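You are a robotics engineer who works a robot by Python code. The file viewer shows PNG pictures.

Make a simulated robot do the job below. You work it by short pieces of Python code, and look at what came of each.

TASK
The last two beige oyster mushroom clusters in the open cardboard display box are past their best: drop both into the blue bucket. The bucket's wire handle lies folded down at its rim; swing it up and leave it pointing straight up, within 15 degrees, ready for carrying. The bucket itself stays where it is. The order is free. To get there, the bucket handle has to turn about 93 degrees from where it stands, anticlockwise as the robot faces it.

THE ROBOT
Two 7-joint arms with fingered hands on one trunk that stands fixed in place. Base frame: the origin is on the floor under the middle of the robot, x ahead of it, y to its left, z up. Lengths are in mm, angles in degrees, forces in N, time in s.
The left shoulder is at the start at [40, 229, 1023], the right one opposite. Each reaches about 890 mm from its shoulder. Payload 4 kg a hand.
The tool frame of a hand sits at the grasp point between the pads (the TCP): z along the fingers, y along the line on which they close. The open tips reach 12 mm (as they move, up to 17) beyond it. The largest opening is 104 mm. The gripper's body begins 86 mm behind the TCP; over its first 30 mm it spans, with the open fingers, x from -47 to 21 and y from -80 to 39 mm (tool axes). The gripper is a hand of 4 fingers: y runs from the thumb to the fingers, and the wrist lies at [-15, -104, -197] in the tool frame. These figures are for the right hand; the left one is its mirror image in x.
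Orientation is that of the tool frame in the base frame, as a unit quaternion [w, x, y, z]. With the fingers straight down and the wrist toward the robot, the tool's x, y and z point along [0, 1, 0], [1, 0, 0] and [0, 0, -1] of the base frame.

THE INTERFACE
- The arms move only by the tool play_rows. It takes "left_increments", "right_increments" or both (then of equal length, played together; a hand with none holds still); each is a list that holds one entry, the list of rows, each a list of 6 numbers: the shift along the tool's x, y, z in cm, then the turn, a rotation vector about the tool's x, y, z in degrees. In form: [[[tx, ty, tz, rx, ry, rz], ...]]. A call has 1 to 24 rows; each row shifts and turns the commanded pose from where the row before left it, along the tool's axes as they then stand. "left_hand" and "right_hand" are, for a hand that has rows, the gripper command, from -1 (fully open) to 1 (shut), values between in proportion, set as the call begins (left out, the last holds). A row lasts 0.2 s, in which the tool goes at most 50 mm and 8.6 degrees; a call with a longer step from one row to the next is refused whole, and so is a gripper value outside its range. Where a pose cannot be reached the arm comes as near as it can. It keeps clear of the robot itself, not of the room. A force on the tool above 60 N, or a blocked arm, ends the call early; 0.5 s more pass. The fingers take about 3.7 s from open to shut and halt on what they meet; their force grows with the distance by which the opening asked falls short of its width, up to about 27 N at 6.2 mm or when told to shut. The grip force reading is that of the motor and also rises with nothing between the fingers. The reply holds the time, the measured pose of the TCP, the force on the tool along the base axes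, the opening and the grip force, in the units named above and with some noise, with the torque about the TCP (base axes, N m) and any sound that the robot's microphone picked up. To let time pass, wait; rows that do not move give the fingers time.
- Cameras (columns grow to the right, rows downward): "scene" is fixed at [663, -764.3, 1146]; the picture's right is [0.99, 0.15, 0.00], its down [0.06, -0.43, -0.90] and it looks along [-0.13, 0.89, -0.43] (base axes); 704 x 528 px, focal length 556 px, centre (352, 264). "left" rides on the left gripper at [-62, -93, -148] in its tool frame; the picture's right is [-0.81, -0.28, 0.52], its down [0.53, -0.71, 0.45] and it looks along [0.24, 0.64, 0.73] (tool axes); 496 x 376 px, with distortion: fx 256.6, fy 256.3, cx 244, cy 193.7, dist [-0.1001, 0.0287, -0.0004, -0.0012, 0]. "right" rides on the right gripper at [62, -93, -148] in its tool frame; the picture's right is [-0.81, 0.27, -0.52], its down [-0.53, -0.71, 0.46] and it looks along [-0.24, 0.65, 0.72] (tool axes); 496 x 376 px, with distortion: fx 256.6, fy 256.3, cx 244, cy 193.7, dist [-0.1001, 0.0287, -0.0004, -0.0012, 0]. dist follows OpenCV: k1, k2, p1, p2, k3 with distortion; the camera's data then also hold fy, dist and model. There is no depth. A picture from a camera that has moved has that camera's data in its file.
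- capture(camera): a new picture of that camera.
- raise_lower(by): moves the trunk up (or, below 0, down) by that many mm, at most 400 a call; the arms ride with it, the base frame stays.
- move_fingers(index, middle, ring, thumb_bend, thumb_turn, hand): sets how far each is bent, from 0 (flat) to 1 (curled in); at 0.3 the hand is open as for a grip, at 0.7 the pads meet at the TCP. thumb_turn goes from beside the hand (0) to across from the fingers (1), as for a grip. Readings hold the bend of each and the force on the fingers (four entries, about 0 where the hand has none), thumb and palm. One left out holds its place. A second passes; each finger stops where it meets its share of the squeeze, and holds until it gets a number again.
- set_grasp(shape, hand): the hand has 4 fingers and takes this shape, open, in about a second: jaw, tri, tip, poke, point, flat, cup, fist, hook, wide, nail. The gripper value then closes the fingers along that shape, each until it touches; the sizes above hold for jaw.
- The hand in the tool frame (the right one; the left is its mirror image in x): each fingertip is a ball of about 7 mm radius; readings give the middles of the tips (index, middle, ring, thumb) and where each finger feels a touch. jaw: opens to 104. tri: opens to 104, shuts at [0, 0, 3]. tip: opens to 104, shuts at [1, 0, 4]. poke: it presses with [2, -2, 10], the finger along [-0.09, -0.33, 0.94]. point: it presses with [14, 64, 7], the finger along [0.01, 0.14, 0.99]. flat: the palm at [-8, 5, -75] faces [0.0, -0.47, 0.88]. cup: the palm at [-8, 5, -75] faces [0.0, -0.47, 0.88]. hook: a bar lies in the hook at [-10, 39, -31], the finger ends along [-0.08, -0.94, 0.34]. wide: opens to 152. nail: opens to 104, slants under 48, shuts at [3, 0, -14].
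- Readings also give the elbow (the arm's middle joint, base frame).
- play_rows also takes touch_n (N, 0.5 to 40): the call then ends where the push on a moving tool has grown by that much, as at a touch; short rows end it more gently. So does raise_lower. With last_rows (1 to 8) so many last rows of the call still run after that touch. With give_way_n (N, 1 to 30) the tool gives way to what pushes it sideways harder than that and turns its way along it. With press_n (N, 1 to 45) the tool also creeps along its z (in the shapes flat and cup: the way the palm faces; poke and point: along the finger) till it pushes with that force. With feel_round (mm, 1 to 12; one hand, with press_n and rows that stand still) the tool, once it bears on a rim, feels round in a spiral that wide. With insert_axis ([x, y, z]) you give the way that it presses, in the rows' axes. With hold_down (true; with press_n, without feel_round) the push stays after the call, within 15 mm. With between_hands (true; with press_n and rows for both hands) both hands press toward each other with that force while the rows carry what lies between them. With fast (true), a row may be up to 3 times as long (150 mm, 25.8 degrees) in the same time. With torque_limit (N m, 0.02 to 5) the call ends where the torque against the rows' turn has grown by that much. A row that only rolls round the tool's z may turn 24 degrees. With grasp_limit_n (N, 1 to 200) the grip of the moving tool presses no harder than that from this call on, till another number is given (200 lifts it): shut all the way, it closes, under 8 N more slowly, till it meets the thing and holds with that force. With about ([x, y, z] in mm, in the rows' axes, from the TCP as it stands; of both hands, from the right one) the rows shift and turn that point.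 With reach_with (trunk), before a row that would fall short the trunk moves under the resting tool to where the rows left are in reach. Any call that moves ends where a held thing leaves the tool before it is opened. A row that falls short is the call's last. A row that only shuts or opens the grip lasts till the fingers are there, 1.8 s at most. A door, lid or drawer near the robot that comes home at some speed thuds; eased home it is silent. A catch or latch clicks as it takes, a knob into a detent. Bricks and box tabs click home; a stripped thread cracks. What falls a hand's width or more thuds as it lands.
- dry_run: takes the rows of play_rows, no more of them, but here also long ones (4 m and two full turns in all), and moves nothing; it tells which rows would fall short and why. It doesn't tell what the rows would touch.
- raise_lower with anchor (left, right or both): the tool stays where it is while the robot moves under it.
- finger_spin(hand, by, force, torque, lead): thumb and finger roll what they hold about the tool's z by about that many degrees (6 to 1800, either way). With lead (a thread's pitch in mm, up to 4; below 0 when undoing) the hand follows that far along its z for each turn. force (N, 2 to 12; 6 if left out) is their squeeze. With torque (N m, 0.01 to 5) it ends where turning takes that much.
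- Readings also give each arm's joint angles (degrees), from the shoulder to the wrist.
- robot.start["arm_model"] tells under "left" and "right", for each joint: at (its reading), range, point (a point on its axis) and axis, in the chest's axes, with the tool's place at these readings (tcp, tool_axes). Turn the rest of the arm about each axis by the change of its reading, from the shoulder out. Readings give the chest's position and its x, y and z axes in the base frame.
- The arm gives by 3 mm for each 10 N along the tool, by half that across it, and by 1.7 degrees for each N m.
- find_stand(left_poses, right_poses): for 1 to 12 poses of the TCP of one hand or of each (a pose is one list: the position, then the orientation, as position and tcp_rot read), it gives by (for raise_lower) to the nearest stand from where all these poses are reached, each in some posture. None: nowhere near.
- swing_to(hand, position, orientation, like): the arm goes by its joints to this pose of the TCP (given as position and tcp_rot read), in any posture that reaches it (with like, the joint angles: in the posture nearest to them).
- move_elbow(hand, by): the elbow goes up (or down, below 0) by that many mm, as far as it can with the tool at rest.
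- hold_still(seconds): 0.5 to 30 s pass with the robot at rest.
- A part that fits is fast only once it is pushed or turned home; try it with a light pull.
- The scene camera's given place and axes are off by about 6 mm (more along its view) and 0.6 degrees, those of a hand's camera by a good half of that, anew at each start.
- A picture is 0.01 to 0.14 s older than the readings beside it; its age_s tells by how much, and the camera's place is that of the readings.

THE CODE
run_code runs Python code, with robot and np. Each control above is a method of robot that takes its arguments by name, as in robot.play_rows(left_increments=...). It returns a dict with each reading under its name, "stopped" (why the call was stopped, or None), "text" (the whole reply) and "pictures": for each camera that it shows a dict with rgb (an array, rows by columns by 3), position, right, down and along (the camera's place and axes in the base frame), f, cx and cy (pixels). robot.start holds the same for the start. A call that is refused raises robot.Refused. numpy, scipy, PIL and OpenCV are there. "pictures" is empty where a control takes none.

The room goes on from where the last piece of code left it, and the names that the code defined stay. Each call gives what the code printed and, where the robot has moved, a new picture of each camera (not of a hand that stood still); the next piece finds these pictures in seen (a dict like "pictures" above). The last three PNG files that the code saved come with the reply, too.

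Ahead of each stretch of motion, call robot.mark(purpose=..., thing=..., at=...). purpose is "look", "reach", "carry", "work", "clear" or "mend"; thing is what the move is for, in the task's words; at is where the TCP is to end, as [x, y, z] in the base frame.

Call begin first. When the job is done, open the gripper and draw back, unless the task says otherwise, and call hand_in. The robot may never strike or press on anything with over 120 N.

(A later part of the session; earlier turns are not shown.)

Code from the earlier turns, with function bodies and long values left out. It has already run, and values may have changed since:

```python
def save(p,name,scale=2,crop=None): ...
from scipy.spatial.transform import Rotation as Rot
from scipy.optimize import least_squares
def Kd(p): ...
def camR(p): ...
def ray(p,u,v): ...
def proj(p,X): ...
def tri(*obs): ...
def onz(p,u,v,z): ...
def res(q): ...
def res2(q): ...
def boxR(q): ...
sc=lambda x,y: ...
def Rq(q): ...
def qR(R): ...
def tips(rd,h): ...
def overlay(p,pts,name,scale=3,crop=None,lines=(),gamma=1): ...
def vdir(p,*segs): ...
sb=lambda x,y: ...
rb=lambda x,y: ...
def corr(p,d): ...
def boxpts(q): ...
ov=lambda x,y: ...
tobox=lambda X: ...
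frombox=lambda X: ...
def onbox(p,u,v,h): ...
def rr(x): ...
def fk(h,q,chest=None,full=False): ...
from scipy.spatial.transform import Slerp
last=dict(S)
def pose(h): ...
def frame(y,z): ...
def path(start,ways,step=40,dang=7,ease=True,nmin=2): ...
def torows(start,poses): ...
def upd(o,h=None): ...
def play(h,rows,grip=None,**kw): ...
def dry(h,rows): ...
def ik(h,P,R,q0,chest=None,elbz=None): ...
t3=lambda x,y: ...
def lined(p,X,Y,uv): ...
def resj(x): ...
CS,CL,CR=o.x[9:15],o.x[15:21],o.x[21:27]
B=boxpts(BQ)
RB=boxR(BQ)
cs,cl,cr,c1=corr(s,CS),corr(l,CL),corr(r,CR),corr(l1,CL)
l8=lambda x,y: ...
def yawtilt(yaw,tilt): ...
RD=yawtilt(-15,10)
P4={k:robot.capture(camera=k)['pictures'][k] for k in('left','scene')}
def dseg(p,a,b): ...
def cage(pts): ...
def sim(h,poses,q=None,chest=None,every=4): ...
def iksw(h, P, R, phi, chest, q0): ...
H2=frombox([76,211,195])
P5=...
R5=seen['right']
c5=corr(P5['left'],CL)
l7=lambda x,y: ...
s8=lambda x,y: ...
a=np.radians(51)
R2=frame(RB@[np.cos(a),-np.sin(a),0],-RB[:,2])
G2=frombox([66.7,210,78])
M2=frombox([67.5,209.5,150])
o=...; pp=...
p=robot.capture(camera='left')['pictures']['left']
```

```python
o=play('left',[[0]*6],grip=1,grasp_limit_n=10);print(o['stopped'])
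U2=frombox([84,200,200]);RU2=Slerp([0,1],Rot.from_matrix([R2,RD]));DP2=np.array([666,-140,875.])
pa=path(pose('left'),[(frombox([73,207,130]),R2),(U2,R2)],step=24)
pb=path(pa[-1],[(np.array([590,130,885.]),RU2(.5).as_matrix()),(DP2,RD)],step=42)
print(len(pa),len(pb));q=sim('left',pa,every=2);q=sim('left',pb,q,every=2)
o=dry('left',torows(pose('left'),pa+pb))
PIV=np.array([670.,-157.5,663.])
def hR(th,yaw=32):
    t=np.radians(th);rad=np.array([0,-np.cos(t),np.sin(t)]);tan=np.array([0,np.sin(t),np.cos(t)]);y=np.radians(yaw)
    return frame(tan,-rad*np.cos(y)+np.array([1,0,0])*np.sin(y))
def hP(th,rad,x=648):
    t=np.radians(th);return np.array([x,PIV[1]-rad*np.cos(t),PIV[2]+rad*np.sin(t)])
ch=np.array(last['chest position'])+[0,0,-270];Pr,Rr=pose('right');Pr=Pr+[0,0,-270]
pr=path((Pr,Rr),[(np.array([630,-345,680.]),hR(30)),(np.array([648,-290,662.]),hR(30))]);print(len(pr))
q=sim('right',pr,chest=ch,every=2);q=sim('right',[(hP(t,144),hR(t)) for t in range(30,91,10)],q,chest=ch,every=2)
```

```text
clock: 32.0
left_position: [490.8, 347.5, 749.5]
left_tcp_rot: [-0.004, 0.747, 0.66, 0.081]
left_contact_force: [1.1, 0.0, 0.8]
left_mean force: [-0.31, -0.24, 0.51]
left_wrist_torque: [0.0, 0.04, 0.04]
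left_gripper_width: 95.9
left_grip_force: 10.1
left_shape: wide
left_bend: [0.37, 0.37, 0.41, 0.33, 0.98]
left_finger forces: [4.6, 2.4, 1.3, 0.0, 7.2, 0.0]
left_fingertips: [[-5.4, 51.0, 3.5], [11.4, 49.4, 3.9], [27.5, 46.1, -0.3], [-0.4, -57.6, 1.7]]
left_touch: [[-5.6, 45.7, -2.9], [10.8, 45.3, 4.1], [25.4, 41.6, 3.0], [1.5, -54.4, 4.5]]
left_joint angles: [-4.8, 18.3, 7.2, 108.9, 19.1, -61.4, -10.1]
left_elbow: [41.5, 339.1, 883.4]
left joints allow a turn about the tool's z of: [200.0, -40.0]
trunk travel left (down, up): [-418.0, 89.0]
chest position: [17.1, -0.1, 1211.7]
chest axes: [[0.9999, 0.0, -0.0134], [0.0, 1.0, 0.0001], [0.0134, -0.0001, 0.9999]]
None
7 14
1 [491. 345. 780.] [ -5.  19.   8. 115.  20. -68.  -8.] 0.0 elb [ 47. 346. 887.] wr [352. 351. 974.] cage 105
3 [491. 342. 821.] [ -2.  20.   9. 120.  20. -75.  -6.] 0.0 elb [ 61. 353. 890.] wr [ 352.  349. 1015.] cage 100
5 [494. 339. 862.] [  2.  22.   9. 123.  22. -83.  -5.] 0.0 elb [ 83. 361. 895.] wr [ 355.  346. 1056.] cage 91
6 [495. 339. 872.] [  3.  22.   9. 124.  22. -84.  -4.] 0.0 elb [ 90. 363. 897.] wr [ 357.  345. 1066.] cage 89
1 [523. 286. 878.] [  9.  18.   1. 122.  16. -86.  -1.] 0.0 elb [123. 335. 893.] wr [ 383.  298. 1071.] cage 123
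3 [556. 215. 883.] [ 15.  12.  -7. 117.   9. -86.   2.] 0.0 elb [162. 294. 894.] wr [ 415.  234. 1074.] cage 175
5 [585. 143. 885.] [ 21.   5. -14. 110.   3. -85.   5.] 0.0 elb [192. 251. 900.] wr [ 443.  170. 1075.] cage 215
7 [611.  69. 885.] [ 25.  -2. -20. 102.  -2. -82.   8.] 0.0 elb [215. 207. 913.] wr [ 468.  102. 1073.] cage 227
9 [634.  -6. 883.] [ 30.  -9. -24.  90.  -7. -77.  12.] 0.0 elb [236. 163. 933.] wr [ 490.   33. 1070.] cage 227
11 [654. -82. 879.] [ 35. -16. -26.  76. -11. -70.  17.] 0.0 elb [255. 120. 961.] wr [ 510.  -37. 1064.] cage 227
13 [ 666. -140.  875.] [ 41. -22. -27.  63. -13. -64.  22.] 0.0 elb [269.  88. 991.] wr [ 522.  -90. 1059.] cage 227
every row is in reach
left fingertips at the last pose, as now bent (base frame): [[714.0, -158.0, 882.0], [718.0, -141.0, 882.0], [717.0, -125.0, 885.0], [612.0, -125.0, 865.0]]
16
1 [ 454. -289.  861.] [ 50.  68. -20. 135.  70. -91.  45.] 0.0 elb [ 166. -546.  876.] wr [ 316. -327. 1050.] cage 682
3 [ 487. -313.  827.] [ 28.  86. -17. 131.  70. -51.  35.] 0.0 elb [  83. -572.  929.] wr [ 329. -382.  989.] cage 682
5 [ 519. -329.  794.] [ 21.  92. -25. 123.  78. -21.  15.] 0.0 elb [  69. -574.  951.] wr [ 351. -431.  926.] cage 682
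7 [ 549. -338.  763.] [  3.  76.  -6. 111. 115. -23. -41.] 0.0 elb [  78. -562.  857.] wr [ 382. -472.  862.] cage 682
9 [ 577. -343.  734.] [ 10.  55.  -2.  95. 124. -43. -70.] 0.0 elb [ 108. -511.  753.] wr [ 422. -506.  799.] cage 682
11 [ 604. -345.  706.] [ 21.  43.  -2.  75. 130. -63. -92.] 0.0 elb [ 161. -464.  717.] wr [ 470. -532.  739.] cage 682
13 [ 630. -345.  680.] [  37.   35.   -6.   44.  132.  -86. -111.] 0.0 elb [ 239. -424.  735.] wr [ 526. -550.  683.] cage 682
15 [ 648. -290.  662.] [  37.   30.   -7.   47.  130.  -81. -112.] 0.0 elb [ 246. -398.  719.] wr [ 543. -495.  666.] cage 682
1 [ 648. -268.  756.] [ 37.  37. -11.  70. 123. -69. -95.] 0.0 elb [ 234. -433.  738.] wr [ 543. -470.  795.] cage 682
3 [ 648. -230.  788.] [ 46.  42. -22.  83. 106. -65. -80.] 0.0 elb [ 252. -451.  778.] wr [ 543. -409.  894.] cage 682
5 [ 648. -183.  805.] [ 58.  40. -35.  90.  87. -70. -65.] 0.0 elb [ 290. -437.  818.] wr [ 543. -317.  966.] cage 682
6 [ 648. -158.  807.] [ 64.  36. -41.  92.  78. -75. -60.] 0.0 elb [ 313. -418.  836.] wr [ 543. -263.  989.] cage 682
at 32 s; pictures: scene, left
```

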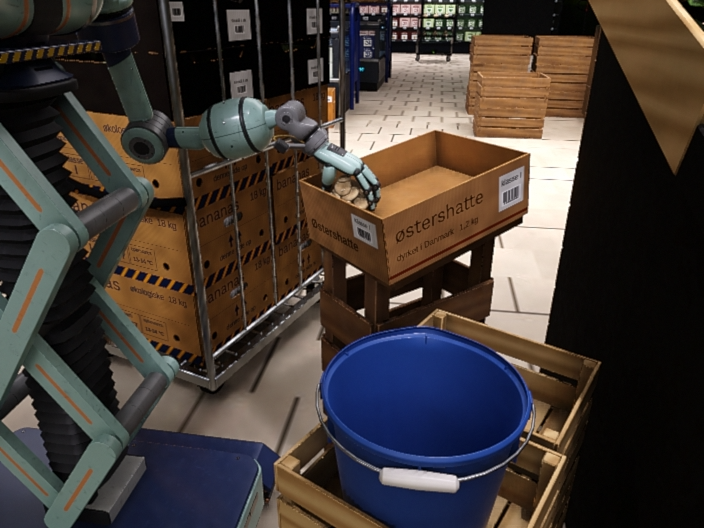

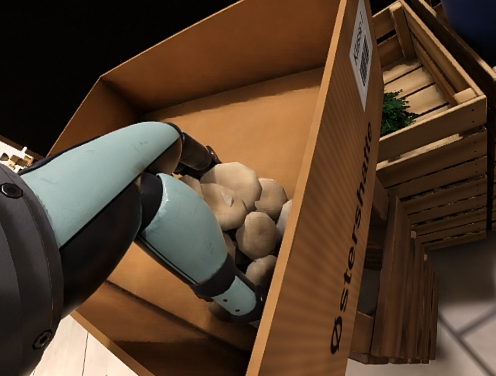

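```python
pa=path(pose('left'),[(frombox([72,203,105]),R2),(frombox([77,178,160]),R2),(frombox([78,140,205]),R2)],step=24)
pb=path(pa[-1],[(np.array([595,130,882.]),RU2(.5).as_matrix()),(DP2,RD)],step=42)
q=sim('left',pa,every=2)
robot.mark(purpose="carry",thing="second oyster mushroom cluster",at=[666.,-140.,610.])
o=play('left',torows(pose('left'),pa));print(o['stopped'])
if o['stopped'] is None and last['left_gripper_width']>80 and last['left_finger forces'][4]>5:
    o=play('left',torows(pa[-1],pb));print(o['stopped'])
```

```text
1 [496. 342. 780.] [ -4.  19.   7. 114.  19. -68.  -8.] 0.0 elb [ 53. 344. 886.] wr [357. 348. 974.] cage 108
3 [506. 328. 819.] [  1.  19.   6. 118.  18. -75.  -6.] 0.0 elb [ 76. 343. 887.] wr [ 367.  335. 1013.] cage 109
5 [519. 309. 854.] [  6.  18.   4. 120.  16. -82.  -4.] 0.0 elb [106. 338. 890.] wr [ 381.  316. 1047.] cage 116
7 [532. 291. 876.] [ 10.  17.   1. 120.  14. -86.  -2.] 0.0 elb [132. 330. 894.] wr [ 393.  297. 1070.] cage 131
clock: 34.3
left_position: [532.6, 292.2, 877.3]
left_tcp_rot: [-0.001, 0.746, 0.661, 0.076]
left_contact_force: [0.6, -0.2, -1.1]
left_wrist_torque: [-0.01, -0.01, 0.03]
left_gripper_width: 85.4
left_grip_force: 9.9
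left_shape: wide
left_bend: [0.41, 0.39, 0.43, 0.34, 0.98]
left_finger forces: [3.1, 4.1, 1.1, 0.0, 8.3, 0.0]
left_fingertips: [[-6.6, 44.0, 3.9], [10.3, 47.7, 4.0], [28.3, 42.4, 1.1], [-0.6, -53.6, 3.4]]
left_touch: [[-4.8, 40.4, -0.5], [10.8, 42.1, 5.2], [25.8, 38.9, 4.2], [0.6, -47.1, 1.9]]
left_joint angles: [10.9, 16.5, 1.5, 118.9, 14.3, -85.2, -2.8]
left_elbow: [133.5, 324.0, 899.2]
left joints allow a turn about the tool's z of: [210.0, -60.0]
trunk travel left (down, up): [-418.0, 89.0]
chest position: [17.2, 0.1, 1211.1]
chest axes: [[0.9999, 0.0, -0.0135], [0.0, 1.0, -0.0001], [0.0135, 0.0001, 0.9999]]
None
clock: 37.8
left_position: [668.0, -138.4, 877.4]
left_tcp_rot: [0.071, 0.788, 0.609, 0.051]
left_contact_force: [0.0, 0.7, -1.5]
left_wrist_torque: [-0.02, -0.01, 0.01]
left_gripper_width: 86.3
left_grip_force: 10.4
left_shape: wide
left_bend: [0.41, 0.4, 0.44, 0.34, 0.98]
left_finger forces: [3.0, 3.4, 1.1, 0.0, 7.8, 0.0]
left_fingertips: [[-7.1, 44.1, 5.0], [10.3, 47.7, 4.0], [27.1, 42.7, -0.6], [0.2, -53.2, 3.1]]
left_touch: [[-7.2, 38.8, -0.4], [10.7, 41.8, 5.8], [24.8, 38.1, 4.3], [0.8, -49.3, 2.8]]
left_joint angles: [57.4, -6.4, -62.9, 61.2, 12.8, -62.3, 48.6]
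left_elbow: [336.3, 162.1, 1041.8]
left joints allow a turn about the tool's z of: [60.0, -40.0]
trunk travel left (down, up): [-418.0, 89.0]
chest position: [16.9, 1.2, 1213.7]
chest axes: [[0.9999, 0.0, -0.0138], [0.0, 1.0, 0.0], [0.0138, 0.0, 0.9999]]
None
at 38 s; pictures: scene, left
```

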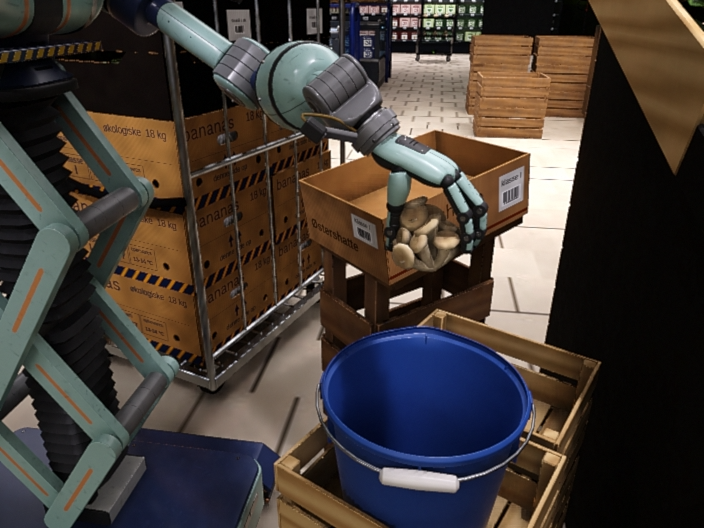

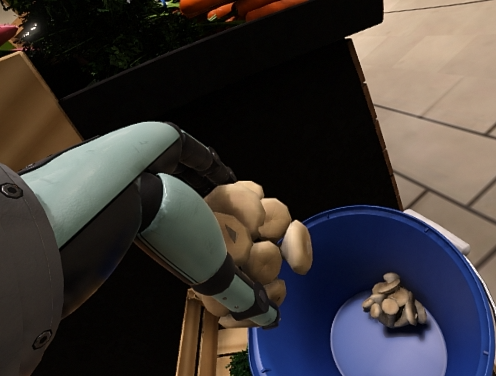

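```python
P6=dict(seen)
o=upd(robot.raise_lower(by=-270));print(o['stopped'])
if o['stopped'] is None:
    robot.mark(purpose="clear",thing="second oyster mushroom cluster",at=[666.,-140.,607.])
    o=play('left',[[0]*6],grip=-0.62);print(o['stopped'])
P7={k:robot.capture(camera=k)['pictures'][k] for k in('left','scene','right')};S7=dict(last)
save(P7['right'],'a.png',3)
```

```text
clock: 41.7
left_position: [667.2, -139.7, 608.7]
left_tcp_rot: [0.071, 0.789, 0.608, 0.051]
left_contact_force: [0.1, -0.4, -1.3]
left_wrist_torque: [0.01, -0.03, -0.01]
left_gripper_width: 85.4
left_grip_force: 10.2
left_shape: wide
left_bend: [0.42, 0.4, 0.44, 0.34, 0.98]
left_finger forces: [3.3, 3.1, 1.0, 0.0, 7.4, 0.1]
left_fingertips: [[-5.7, 43.2, 3.8], [11.4, 46.2, 4.6], [27.2, 41.2, 0.1], [0.2, -53.2, 3.1]]
left_touch: [[-5.8, 39.4, -0.3], [10.9, 41.9, 5.9], [25.0, 36.5, 4.5], [1.0, -48.8, 3.7]]
left_joint angles: [57.7, -6.8, -62.6, 60.3, 13.0, -62.0, 48.1]
left_elbow: [333.8, 160.6, 773.8]
right_position: [426.0, -266.8, 891.6]
right_tcp_rot: [0.001, 0.707, 0.707, -0.002]
right_contact_force: [-0.7, -0.9, -0.6]
right_wrist_torque: [0.03, 0.01, 0.0]
right_gripper_width: 103.6
right_grip_force: 0.2
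right_shape: jaw
right_bend: [0.3, 0.3, 0.3, 0.3, 0.97]
right_finger forces: [0.1, 0.1, 0.0, 0.0, 0.0, 0.0]
right_fingertips: [[6.0, 57.4, 2.6], [-11.0, 59.4, 3.8], [-27.3, 58.1, 0.8], [-1.1, -58.1, 2.3]]
right_joint angles: [66.8, 57.5, -28.2, 134.8, 72.4, -113.0, 57.0]
right_elbow: [231.3, -512.0, 890.7]
trunk travel left (down, up): [-148.0, 359.0]
chest position: [12.1, -0.3, 944.0]
chest axes: [[0.9999, 0.0, -0.0136], [0.0, 1.0, 0.0001], [0.0136, -0.0001, 0.9999]]
None
clock: 44.1
left_position: [666.1, -139.3, 607.2]
left_tcp_rot: [0.071, 0.789, 0.608, 0.051]
left_contact_force: [0.0, -0.6, 0.5]
left_mean force: [-0.23, 0.04, -0.33]
left_wrist_torque: [-0.01, 0.03, -0.02]
left_gripper_width: 124.2
left_grip_force: 0.0
left_shape: wide
left_bend: [0.25, 0.25, 0.24, 0.0, 1.0]
left_finger forces: [0.0, 0.0, 0.1, 0.0, 0.0, 0.0]
left_fingertips: [[-5.8, 68.1, -3.1], [10.4, 68.8, -1.7], [28.5, 68.3, -5.5], [0.0, -69.1, -3.9]]
left_joint angles: [57.6, -6.8, -62.6, 60.3, 12.9, -61.9, 48.1]
left_elbow: [335.0, 159.9, 772.9]
left joints allow a turn about the tool's z of: [60.0, -40.0]
trunk travel left (down, up): [-148.0, 359.0]
chest position: [12.1, -0.2, 943.9]
chest axes: [[0.9999, 0.0, -0.0136], [0.0, 1.0, 0.0], [0.0136, 0.0, 0.9999]]
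None
at 44 s; pictures: scene, right, left, a.png
```

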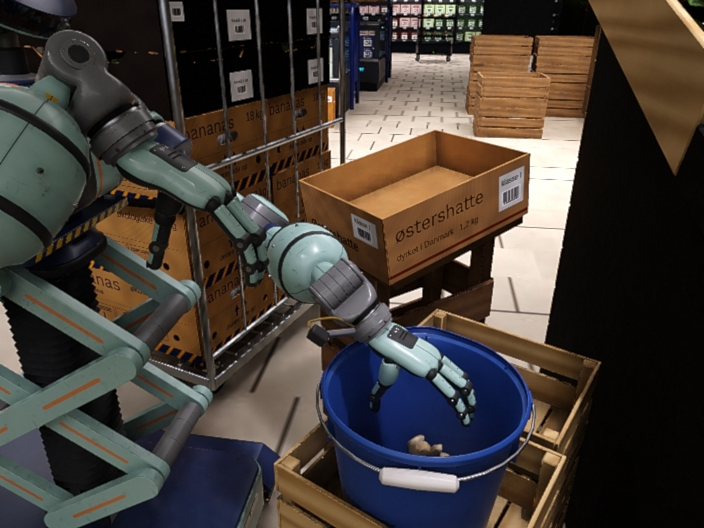

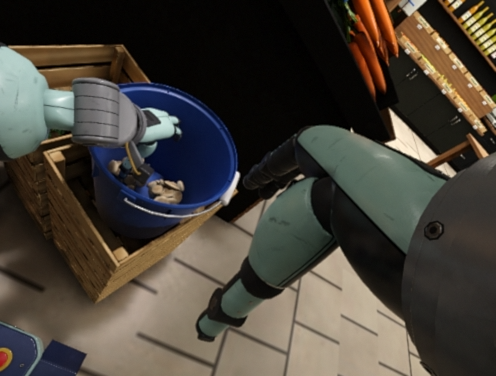

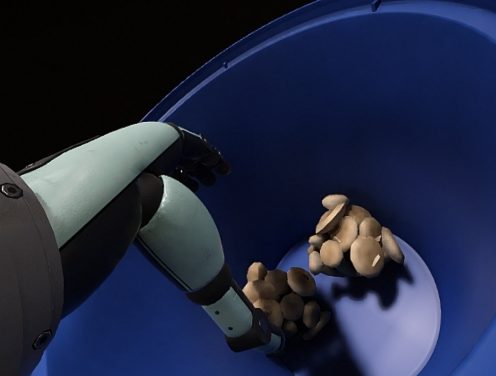

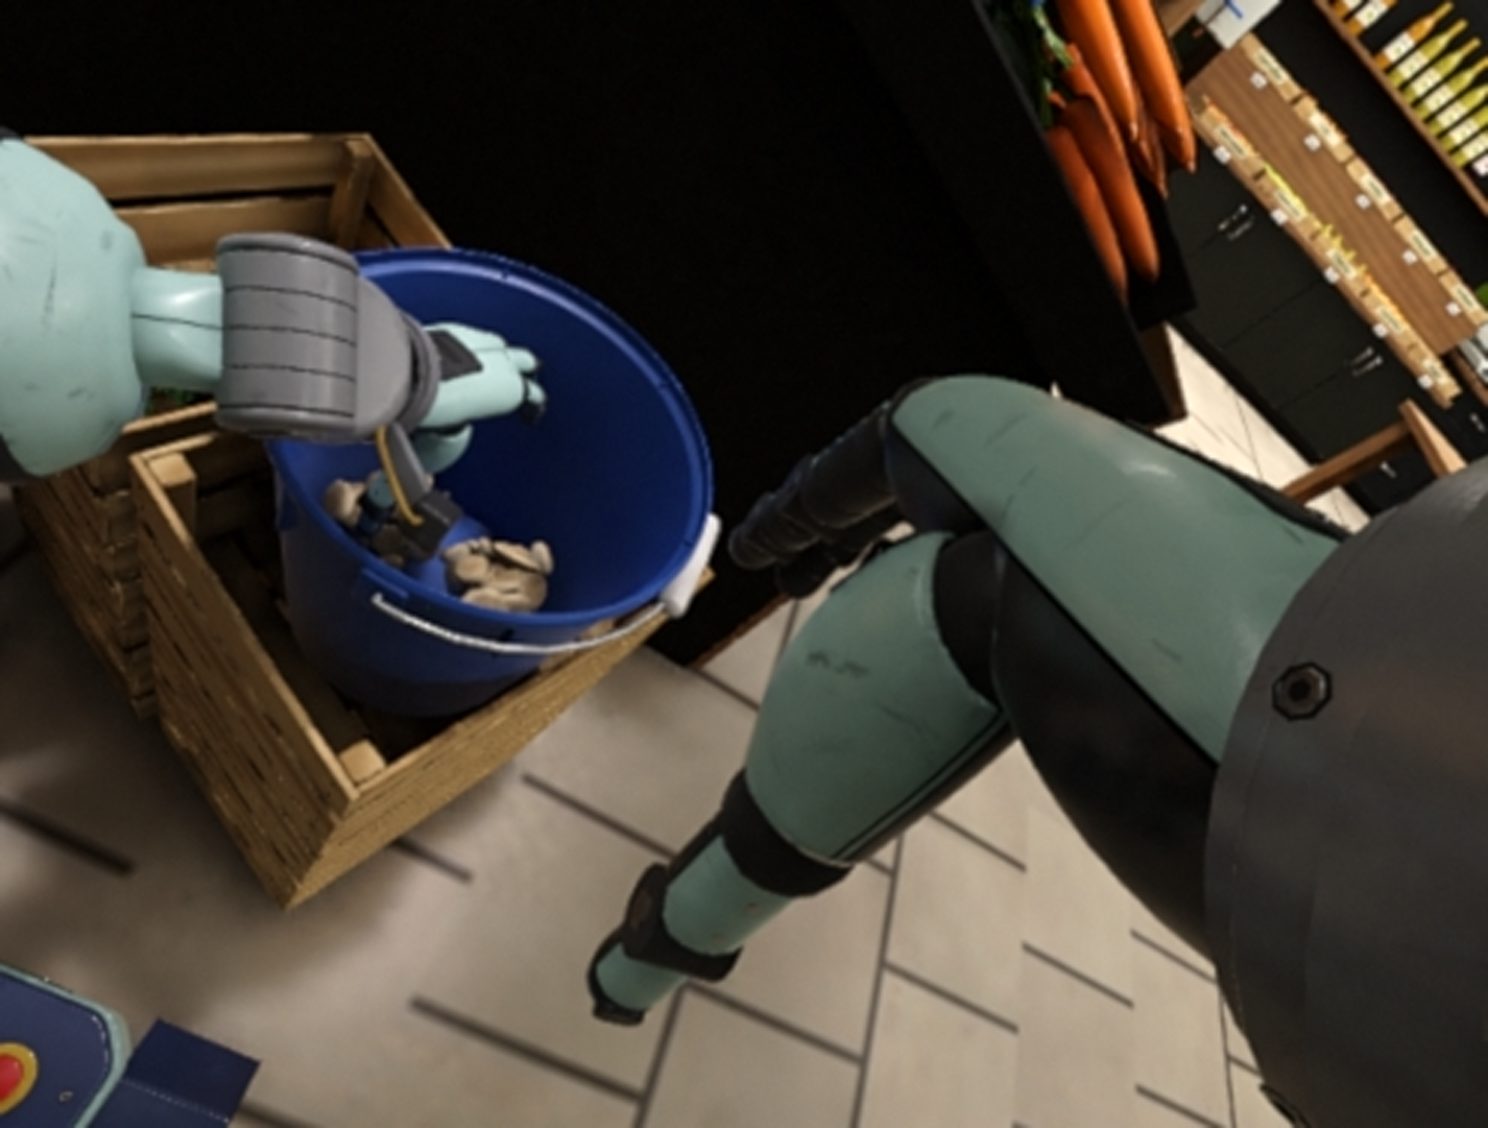

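```python
cr5=corr(R5,CR)
print('floor seen',[onz(cr5,u,v,0)[:2] for u,v in[(90,375),(200,375),(300,375),(400,375),(400,260)]])
c6=corr(P6['left'],CL);c7=corr(P7['right'],CR);c4=corr(P4['left'],CL)
o=least_squares(rr,[671,-157,678,133],diff_step=1e-3);print(o.x.round(1));RIM=o.x
def circ(c,rad,z): 
    t=np.linspace(0,2*np.pi,90);return np.c_[c[0]+rad*np.cos(t),c[1]+rad*np.sin(t),np.full(90,z)]
GL,GR=np.array([625.5,-303.9,656.3]),np.array([714.8,-302.8,656.3])
overlay(c6,[GL,GR],'a.png',6,(290,190,496,376),[circ(RIM,RIM[3],RIM[2])])
overlay(c7,[GL,GR,[524.8,-157.5,663]],'b.png',6,(80,70,260,240),[circ(RIM,RIM[3],RIM[2])])
WR=np.array([-15,-104,-197.])
def wpath(start,end,n,bulge=np.zeros(3)):
    w=np.ones(n);w[0]=w[-1]=.5;t=np.clip(np.cumsum(w)/w.sum(),0,1);sl=Slerp([0,1],Rot.from_matrix([start[1],end[1]]))
    W0,W1=start[0]+start[1]@WR,end[0]+end[1]@WR
    return [(W0+(W1-W0)*x+bulge*4*x*(1-x)-sl(x).as_matrix()@WR,sl(x).as_matrix()) for x in t]
RA=hR(30);TH=np.array([0,-37,3.])   # thumb tip at about 60 mm opening
PA=np.array([632,-335,628.])-RA@TH
pr=wpath(pose('right'),(PA,RA),17,np.array([30,0,10.]));q=sim('right',pr,every=2)
pl=path(pose('left'),[(np.array([668,-135,730.]),RD),(np.array([668,-80,830.]),RD),(np.array([660,30,880.]),RD)],step=22.5);print(len(pl));q=sim('left',pl,every=2)
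print(robot.dry_run(left_increments=[torows(pose('left'),pl)],right_increments=[torows(pose('right'),pr)])['text'] if len(pl)==len(pr) else 'len')
```

```text
floor seen [array([ 263.9, -333.2]), array([ 406.2, -776. ]), array([  576.3, -1368.7]), array([  834.6, -2355.1]), array([ 1925. , -2521.2])]
[ 670.7 -156.4  675.6  137.6]
1 [ 474. -270.  867.] [ 58.  60. -27. 131.  65. -97.  46.] 0.0 elb [ 207. -521.  869.] wr [ 339. -304. 1058.] cage 683
3 [ 530. -274.  838.] [ 47.  62. -25. 125.  60. -77.  34.] 0.0 elb [ 185. -526.  845.] wr [ 377. -334. 1008.] cage 683
5 [ 575. -276.  811.] [ 39.  61. -24. 117.  61. -58.  20.] 0.0 elb [ 171. -524.  823.] wr [ 410. -364.  956.] cage 683
7 [ 609. -279.  785.] [ 34.  59. -23. 108.  71. -42.  -1.] 0.0 elb [ 166. -517.  802.] wr [ 440. -395.  903.] cage 683
9 [ 632. -284.  759.] [ 28.  52. -17.  98.  92. -38. -34.] 0.0 elb [ 169. -493.  764.] wr [ 467. -425.  849.] cage 683
11 [ 643. -290.  732.] [ 26.  41.  -8.  85. 109. -48. -65.] 0.0 elb [ 180. -452.  722.] wr [ 489. -455.  794.] cage 683
13 [ 644. -300.  703.] [ 28.  34.  -2.  71. 119. -63. -88.] 0.0 elb [ 199. -421.  706.] wr [ 508. -486.  737.] cage 683
15 [ 634. -314.  670.] [  34.   31.   -0.   51.  125.  -81. -107.] 0.0 elb [ 228. -404.  714.] wr [ 523. -516.  680.] cage 683
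16 [ 630. -319.  661.] [  36.   30.   -1.   44.  125.  -86. -112.] 0.0 elb [ 239. -402.  722.] wr [ 526. -524.  665.] cage 683
17
1 [ 667. -139.  642.] [ 59.  -6. -61.  64.  15. -67.  47.] 0.0 elb [338. 165. 784.] wr [523. -89. 826.] cage 228
3 [ 668. -137.  687.] [ 63.  -6. -59.  67.  18. -72.  45.] 0.0 elb [348. 167. 803.] wr [524. -87. 871.] cage 228
5 [ 668. -135.  730.] [ 66.  -6. -58.  69.  20. -76.  44.] 0.0 elb [356. 167. 822.] wr [524. -85. 914.] cage 228
7 [ 668. -122.  774.] [ 69.  -5. -55.  71.  23. -80.  42.] 0.0 elb [364. 175. 841.] wr [524. -72. 958.] cage 228
9 [668. -96. 814.] [ 72.  -2. -52.  75.  26. -84.  40.] 0.0 elb [371. 193. 857.] wr [524. -46. 997.] cage 227
11 [668. -66. 841.] [ 74.   1. -50.  78.  29. -87.  38.] 0.0 elb [375. 214. 866.] wr [ 524.  -16. 1025.] cage 225
13 [665. -28. 863.] [ 74.   6. -47.  83.  32. -90.  36.] 0.0 elb [376. 241. 870.] wr [ 522.   22. 1047.] cage 222
15 [661.  18. 878.] [ 74.  11. -45.  88.  35. -93.  34.] 0.0 elb [373. 275. 870.] wr [ 518.   67. 1062.] cage 215
16 [660.  30. 880.] [ 74.  13. -44.  89.  36. -93.  33.] 0.0 elb [371. 284. 869.] wr [ 516.   80. 1064.] cage 213
every row is in reach
left fingertips at the last pose, as now bent (base frame): [[724.0, 7.0, 895.0], [730.0, 23.0, 894.0], [734.0, 40.0, 898.0], [595.0, 48.0, 872.0]]
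right fingertips at the last pose, as now bent (base frame): [[627.0, -284.0, 709.0], [642.0, -291.0, 714.0], [654.0, -302.0, 720.0], [631.0, -346.0, 609.0]]
at 44 s; pictures: scene, a.png, b.png
```

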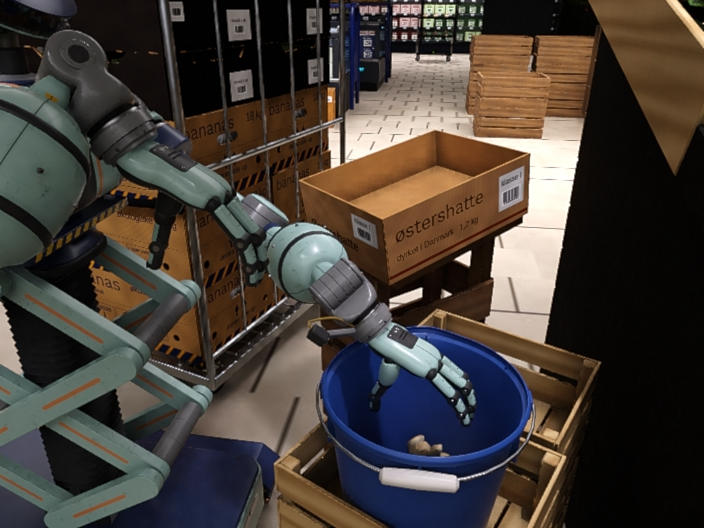

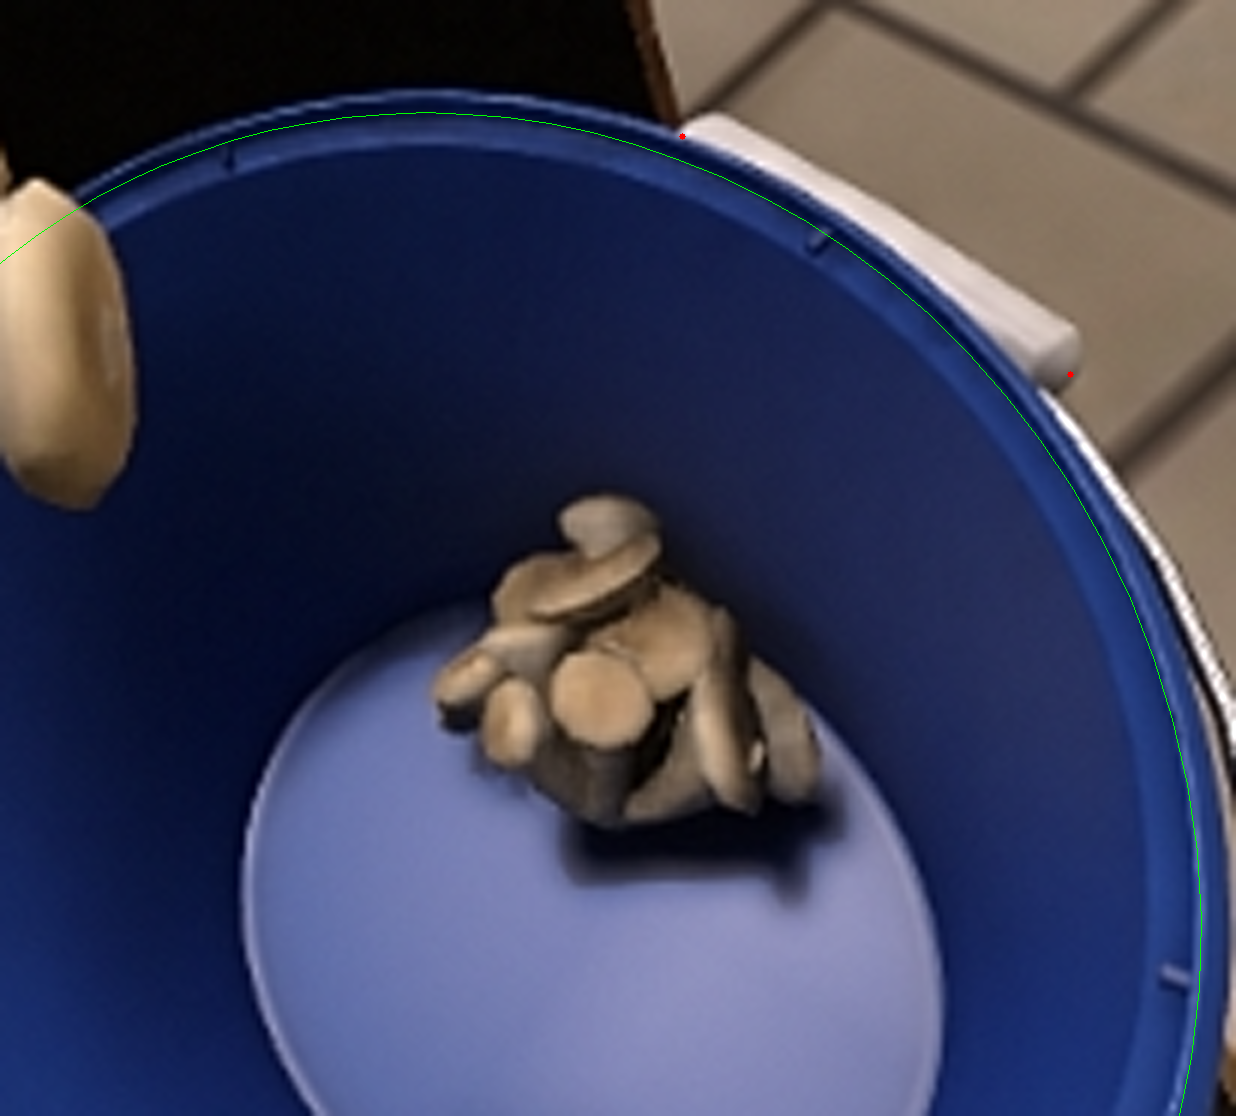

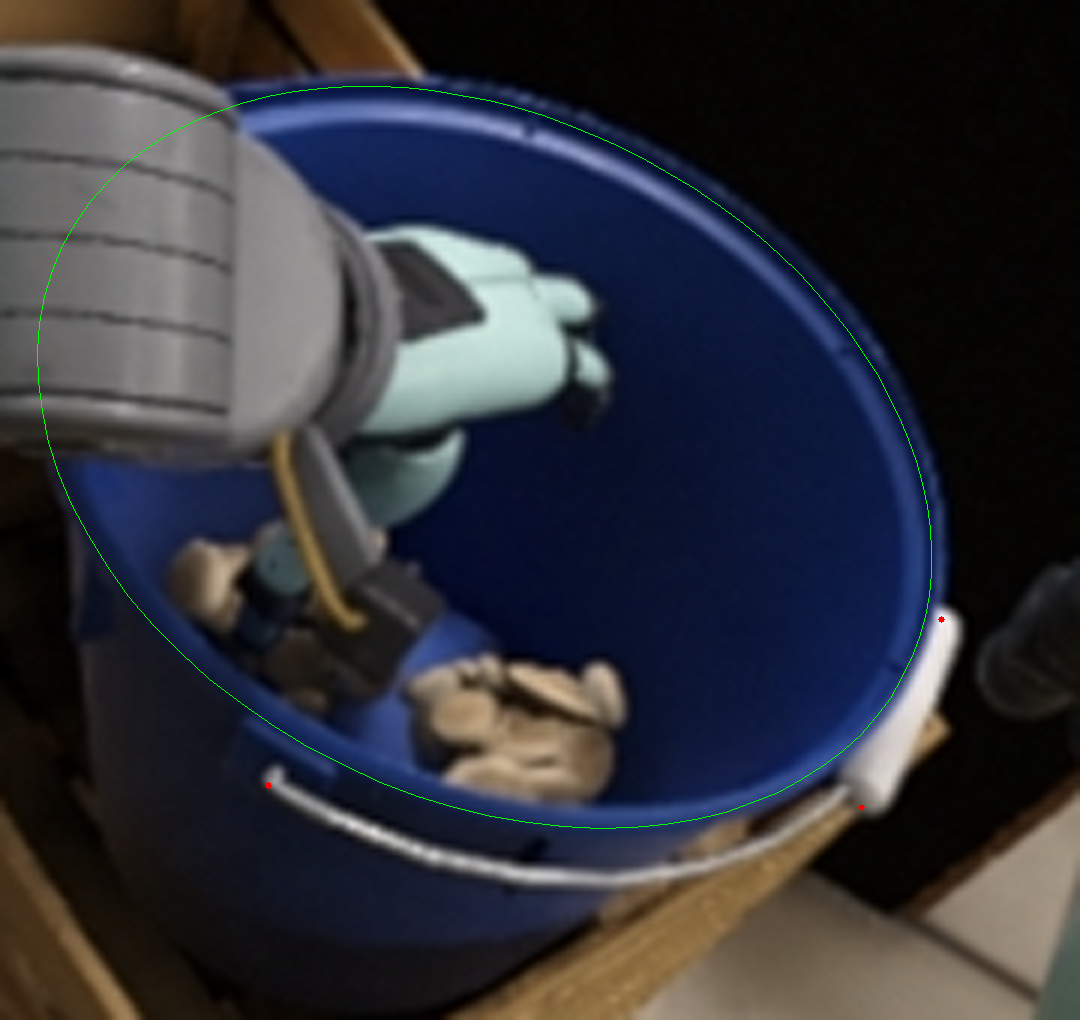

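```python
pl=path(pose('left'),[(np.array([668,-132,730.]),RD),(np.array([673,-95,860.]),RD),(np.array([675,-15,985.]),RD)],step=26);print(len(pl));q=sim('left',pl,every=3)
pr=wpath(pose('right'),(PA,RA),len(pl),np.array([20,-35,10.]));q=sim('right',pr,every=3)
t=np.linspace(0,np.pi,60);wire=np.c_[670+146*np.cos(t),-157.5-150*np.sin(t),663-7*np.sin(t)];obst=np.vstack([wire,circ(RIM,140,677)])
T=np.array([[6,37,4],[-11,37,4],[-28,38,0],[0,-37,3],[62,-93,-148]])
for (P,R),(Pl,Rl) in zip(pr,pl):
    X=P+T@R.T;Y=Pl+np.array([[-62,-93,-148],[0,-70,0],[-6,70,0],[-10,0,-90],[15,-104,-197]])@Rl.T
    print(np.linalg.norm(X[:,None]-obst,axis=2).min(1).round(),np.linalg.norm(X[:,None]-Y,axis=2).min().round())
print(robot.dry_run(left_increments=[torows(pose('left'),pl)],right_increments=[torows(pose('right'),pr)])['text'])
```

```text
17
2 [ 667. -137.  671.] [ 61.  -6. -60.  67.  17. -70.  46.] 0.0 elb [344. 168. 795.] wr [523. -87. 855.] cage 228
5 [ 668. -130.  746.] [ 67.  -5. -57.  70.  21. -78.  43.] 0.0 elb [359. 170. 829.] wr [525. -80. 930.] cage 228
8 [ 672. -110.  821.] [ 74.  -4. -52.  71.  26. -84.  40.] 0.0 elb [371. 178. 867.] wr [ 528.  -60. 1005.] cage 228
11 [674. -81. 890.] [ 80.  -3. -48.  72.  31. -89.  37.] 0.0 elb [380. 190. 905.] wr [ 530.  -31. 1074.] cage 228
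14 [675. -40. 955.] [ 86.   0. -44.  71.  35. -93.  32.] 0.0 elb [383. 209. 941.] wr [ 531.   10. 1138.] cage 226
16 [675. -15. 985.] [ 89.   2. -42.  70.  37. -95.  30.] 0.0 elb [384. 221. 959.] wr [ 531.   35. 1169.] cage 224
2 [ 498. -290.  852.] [ 49.  65. -23. 128.  65. -84.  38.] 0.0 elb [ 175. -536.  863.] wr [ 353. -337. 1033.] cage 683
5 [ 566. -308.  811.] [ 34.  66. -19. 116.  67. -54.  16.] 0.0 elb [ 146. -539.  835.] wr [ 401. -396.  956.] cage 683
8 [ 612. -316.  772.] [ 26.  58. -15. 102.  88. -40. -24.] 0.0 elb [ 149. -516.  786.] wr [ 444. -445.  877.] cage 683
11 [ 635. -318.  732.] [ 25.  42.  -4.  84. 110. -52. -67.] 0.0 elb [ 173. -457.  722.] wr [ 481. -484.  794.] cage 683
14 [ 637. -319.  687.] [ 30.  32.   1.  61. 122. -73. -98.] 0.0 elb [ 211. -414.  709.] wr [ 512. -513.  709.] cage 683
16 [ 630. -319.  661.] [  36.   30.    0.   44.  124.  -87. -111.] 0.0 elb [ 239. -400.  721.] wr [ 526. -524.  665.] cage 683
[219. 222. 229. 252. 401.] 172.0
[199. 202. 209. 224. 376.] 142.0
[183. 185. 191. 199. 353.] 124.0
[169. 170. 177. 176. 329.] 121.0
[157. 158. 163. 156. 307.] 132.0
[145. 146. 152. 137. 286.] 152.0
[135. 135. 141. 120. 266.] 172.0
[124. 124. 130. 104. 247.] 187.0
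[113. 114. 120.  89. 229.] 194.0
[103. 103. 109.  76. 214.] 208.0
[ 91.  93.  99.  63. 202.] 229.0
[ 79.  81.  88.  53. 193.] 255.0
[ 67.  69.  76.  46. 184.] 285.0
[ 53.  56.  64.  37. 180.] 319.0
[ 38.  42.  50.  33. 180.] 356.0
[ 22.  27.  37.  37. 184.] 392.0
[ 15.  20.  30.  43. 188.] 411.0
every row is in reach
left fingertips at the last pose, as now bent (base frame): [[739.0, -38.0, 1000.0], [745.0, -22.0, 999.0], [749.0, -5.0, 1003.0], [611.0, 3.0, 977.0]]
right fingertips at the last pose, as now bent (base frame): [[626.0, -285.0, 709.0], [641.0, -291.0, 714.0], [654.0, -302.0, 720.0], [631.0, -347.0, 610.0]]
at 44 s; pictures: scene
```

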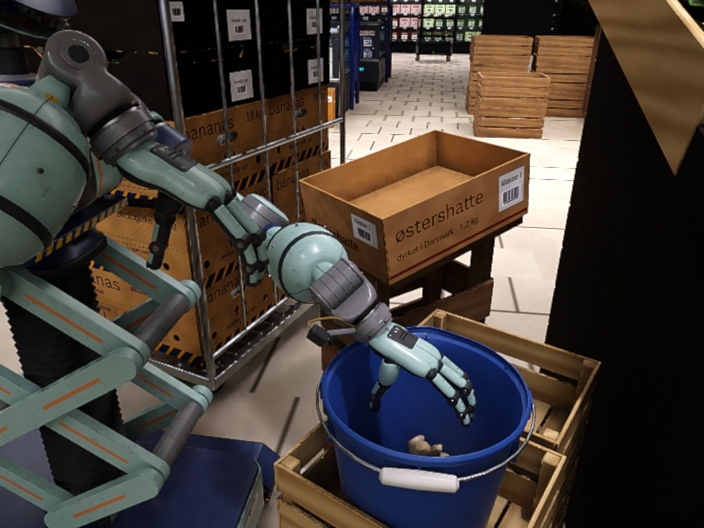

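```python
TH=np.array([0,-41,3.]);PA=np.array([634,-335,631.])-RA@TH
pr=wpath(pose('right'),(PA,RA),len(pl),np.array([24,-30,10.]))
robot.mark(purpose="reach",thing="bucket handle",at=[float(v) for v in (np.array([648,-303,633.])-RA@TH).round()])
o=upd(robot.play_rows(left_increments=[torows(pose('left'),pl)],right_increments=[torows(pose('right'),pr)],right_hand=-0.31));print(o['stopped'],PA.round(),tips(last,'right').round())
P8={k:robot.capture(camera=k)['pictures'][k] for k in('left','scene','right')};S8=dict(last)
c8=corr(P8['right'],CR);s8c=corr(P8['scene'],CS)
overlay(c8,np.vstack([GL,GR,tips(last,'right')]),'a.png',3,None,[circ(RIM,140,677)])
overlay(s8c,np.vstack([GL,GR,tips(last,'right')]),'b.png',5,(290,330,550,528),[circ(RIM,140,677)])
```

```text
clock: 48.5
left_position: [677.2, -14.1, 983.8]
left_tcp_rot: [0.069, 0.791, 0.606, 0.055]
left_contact_force: [0.8, -0.6, 0.0]
left_wrist_torque: [0.03, 0.02, 0.0]
left_gripper_width: 124.2
left_grip_force: 0.1
left_shape: wide
left_bend: [0.25, 0.25, 0.24, 0.0, 1.0]
left_finger forces: [0.1, 0.0, 0.0, 0.0, 0.0, 0.0]
left_fingertips: [[-5.8, 68.1, -3.1], [10.4, 68.8, -1.7], [28.5, 68.3, -5.5], [0.0, -69.1, -3.9]]
left_joint angles: [100.0, 10.7, -64.6, 70.4, 57.4, -83.3, 39.9]
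left_elbow: [377.3, 268.0, 1018.2]
right_position: [632.2, -315.1, 667.1]
right_tcp_rot: [0.24, 0.136, 0.833, 0.48]
right_contact_force: [-0.3, -0.3, -0.2]
right_wrist_torque: [0.0, -0.01, 0.02]
right_gripper_width: 66.9
right_grip_force: 0.1
right_shape: jaw
right_bend: [0.44, 0.44, 0.44, 0.45, 0.99]
right_finger forces: [0.0, 0.0, 0.0, 0.0, 0.0, 0.0]
right_fingertips: [[5.8, 41.4, 3.8], [-10.7, 41.6, 3.7], [-26.9, 40.6, -0.1], [-0.6, -42.2, 2.5]]
right_joint angles: [36.8, 31.4, -4.4, 45.1, 129.0, -84.7, -112.4]
right_elbow: [241.8, -406.6, 725.8]
left joints allow a turn about the tool's z of: [70.0, -70.0]
right joints allow a turn about the tool's z of: [100.0, -20.0]
trunk travel left (down, up): [-148.0, 359.0]
chest position: [12.2, -0.3, 943.9]
chest axes: [[0.9999, 0.0, -0.0137], [0.0, 1.0, 0.0], [0.0137, 0.0, 0.9999]]
None [ 632. -317.  668.] [[ 629. -289.  700.]
 [ 643. -296.  704.]
 [ 655. -307.  709.]
 [ 634. -335.  630.]]
at 49 s; pictures: scene, right, left, a.png, b.png
```

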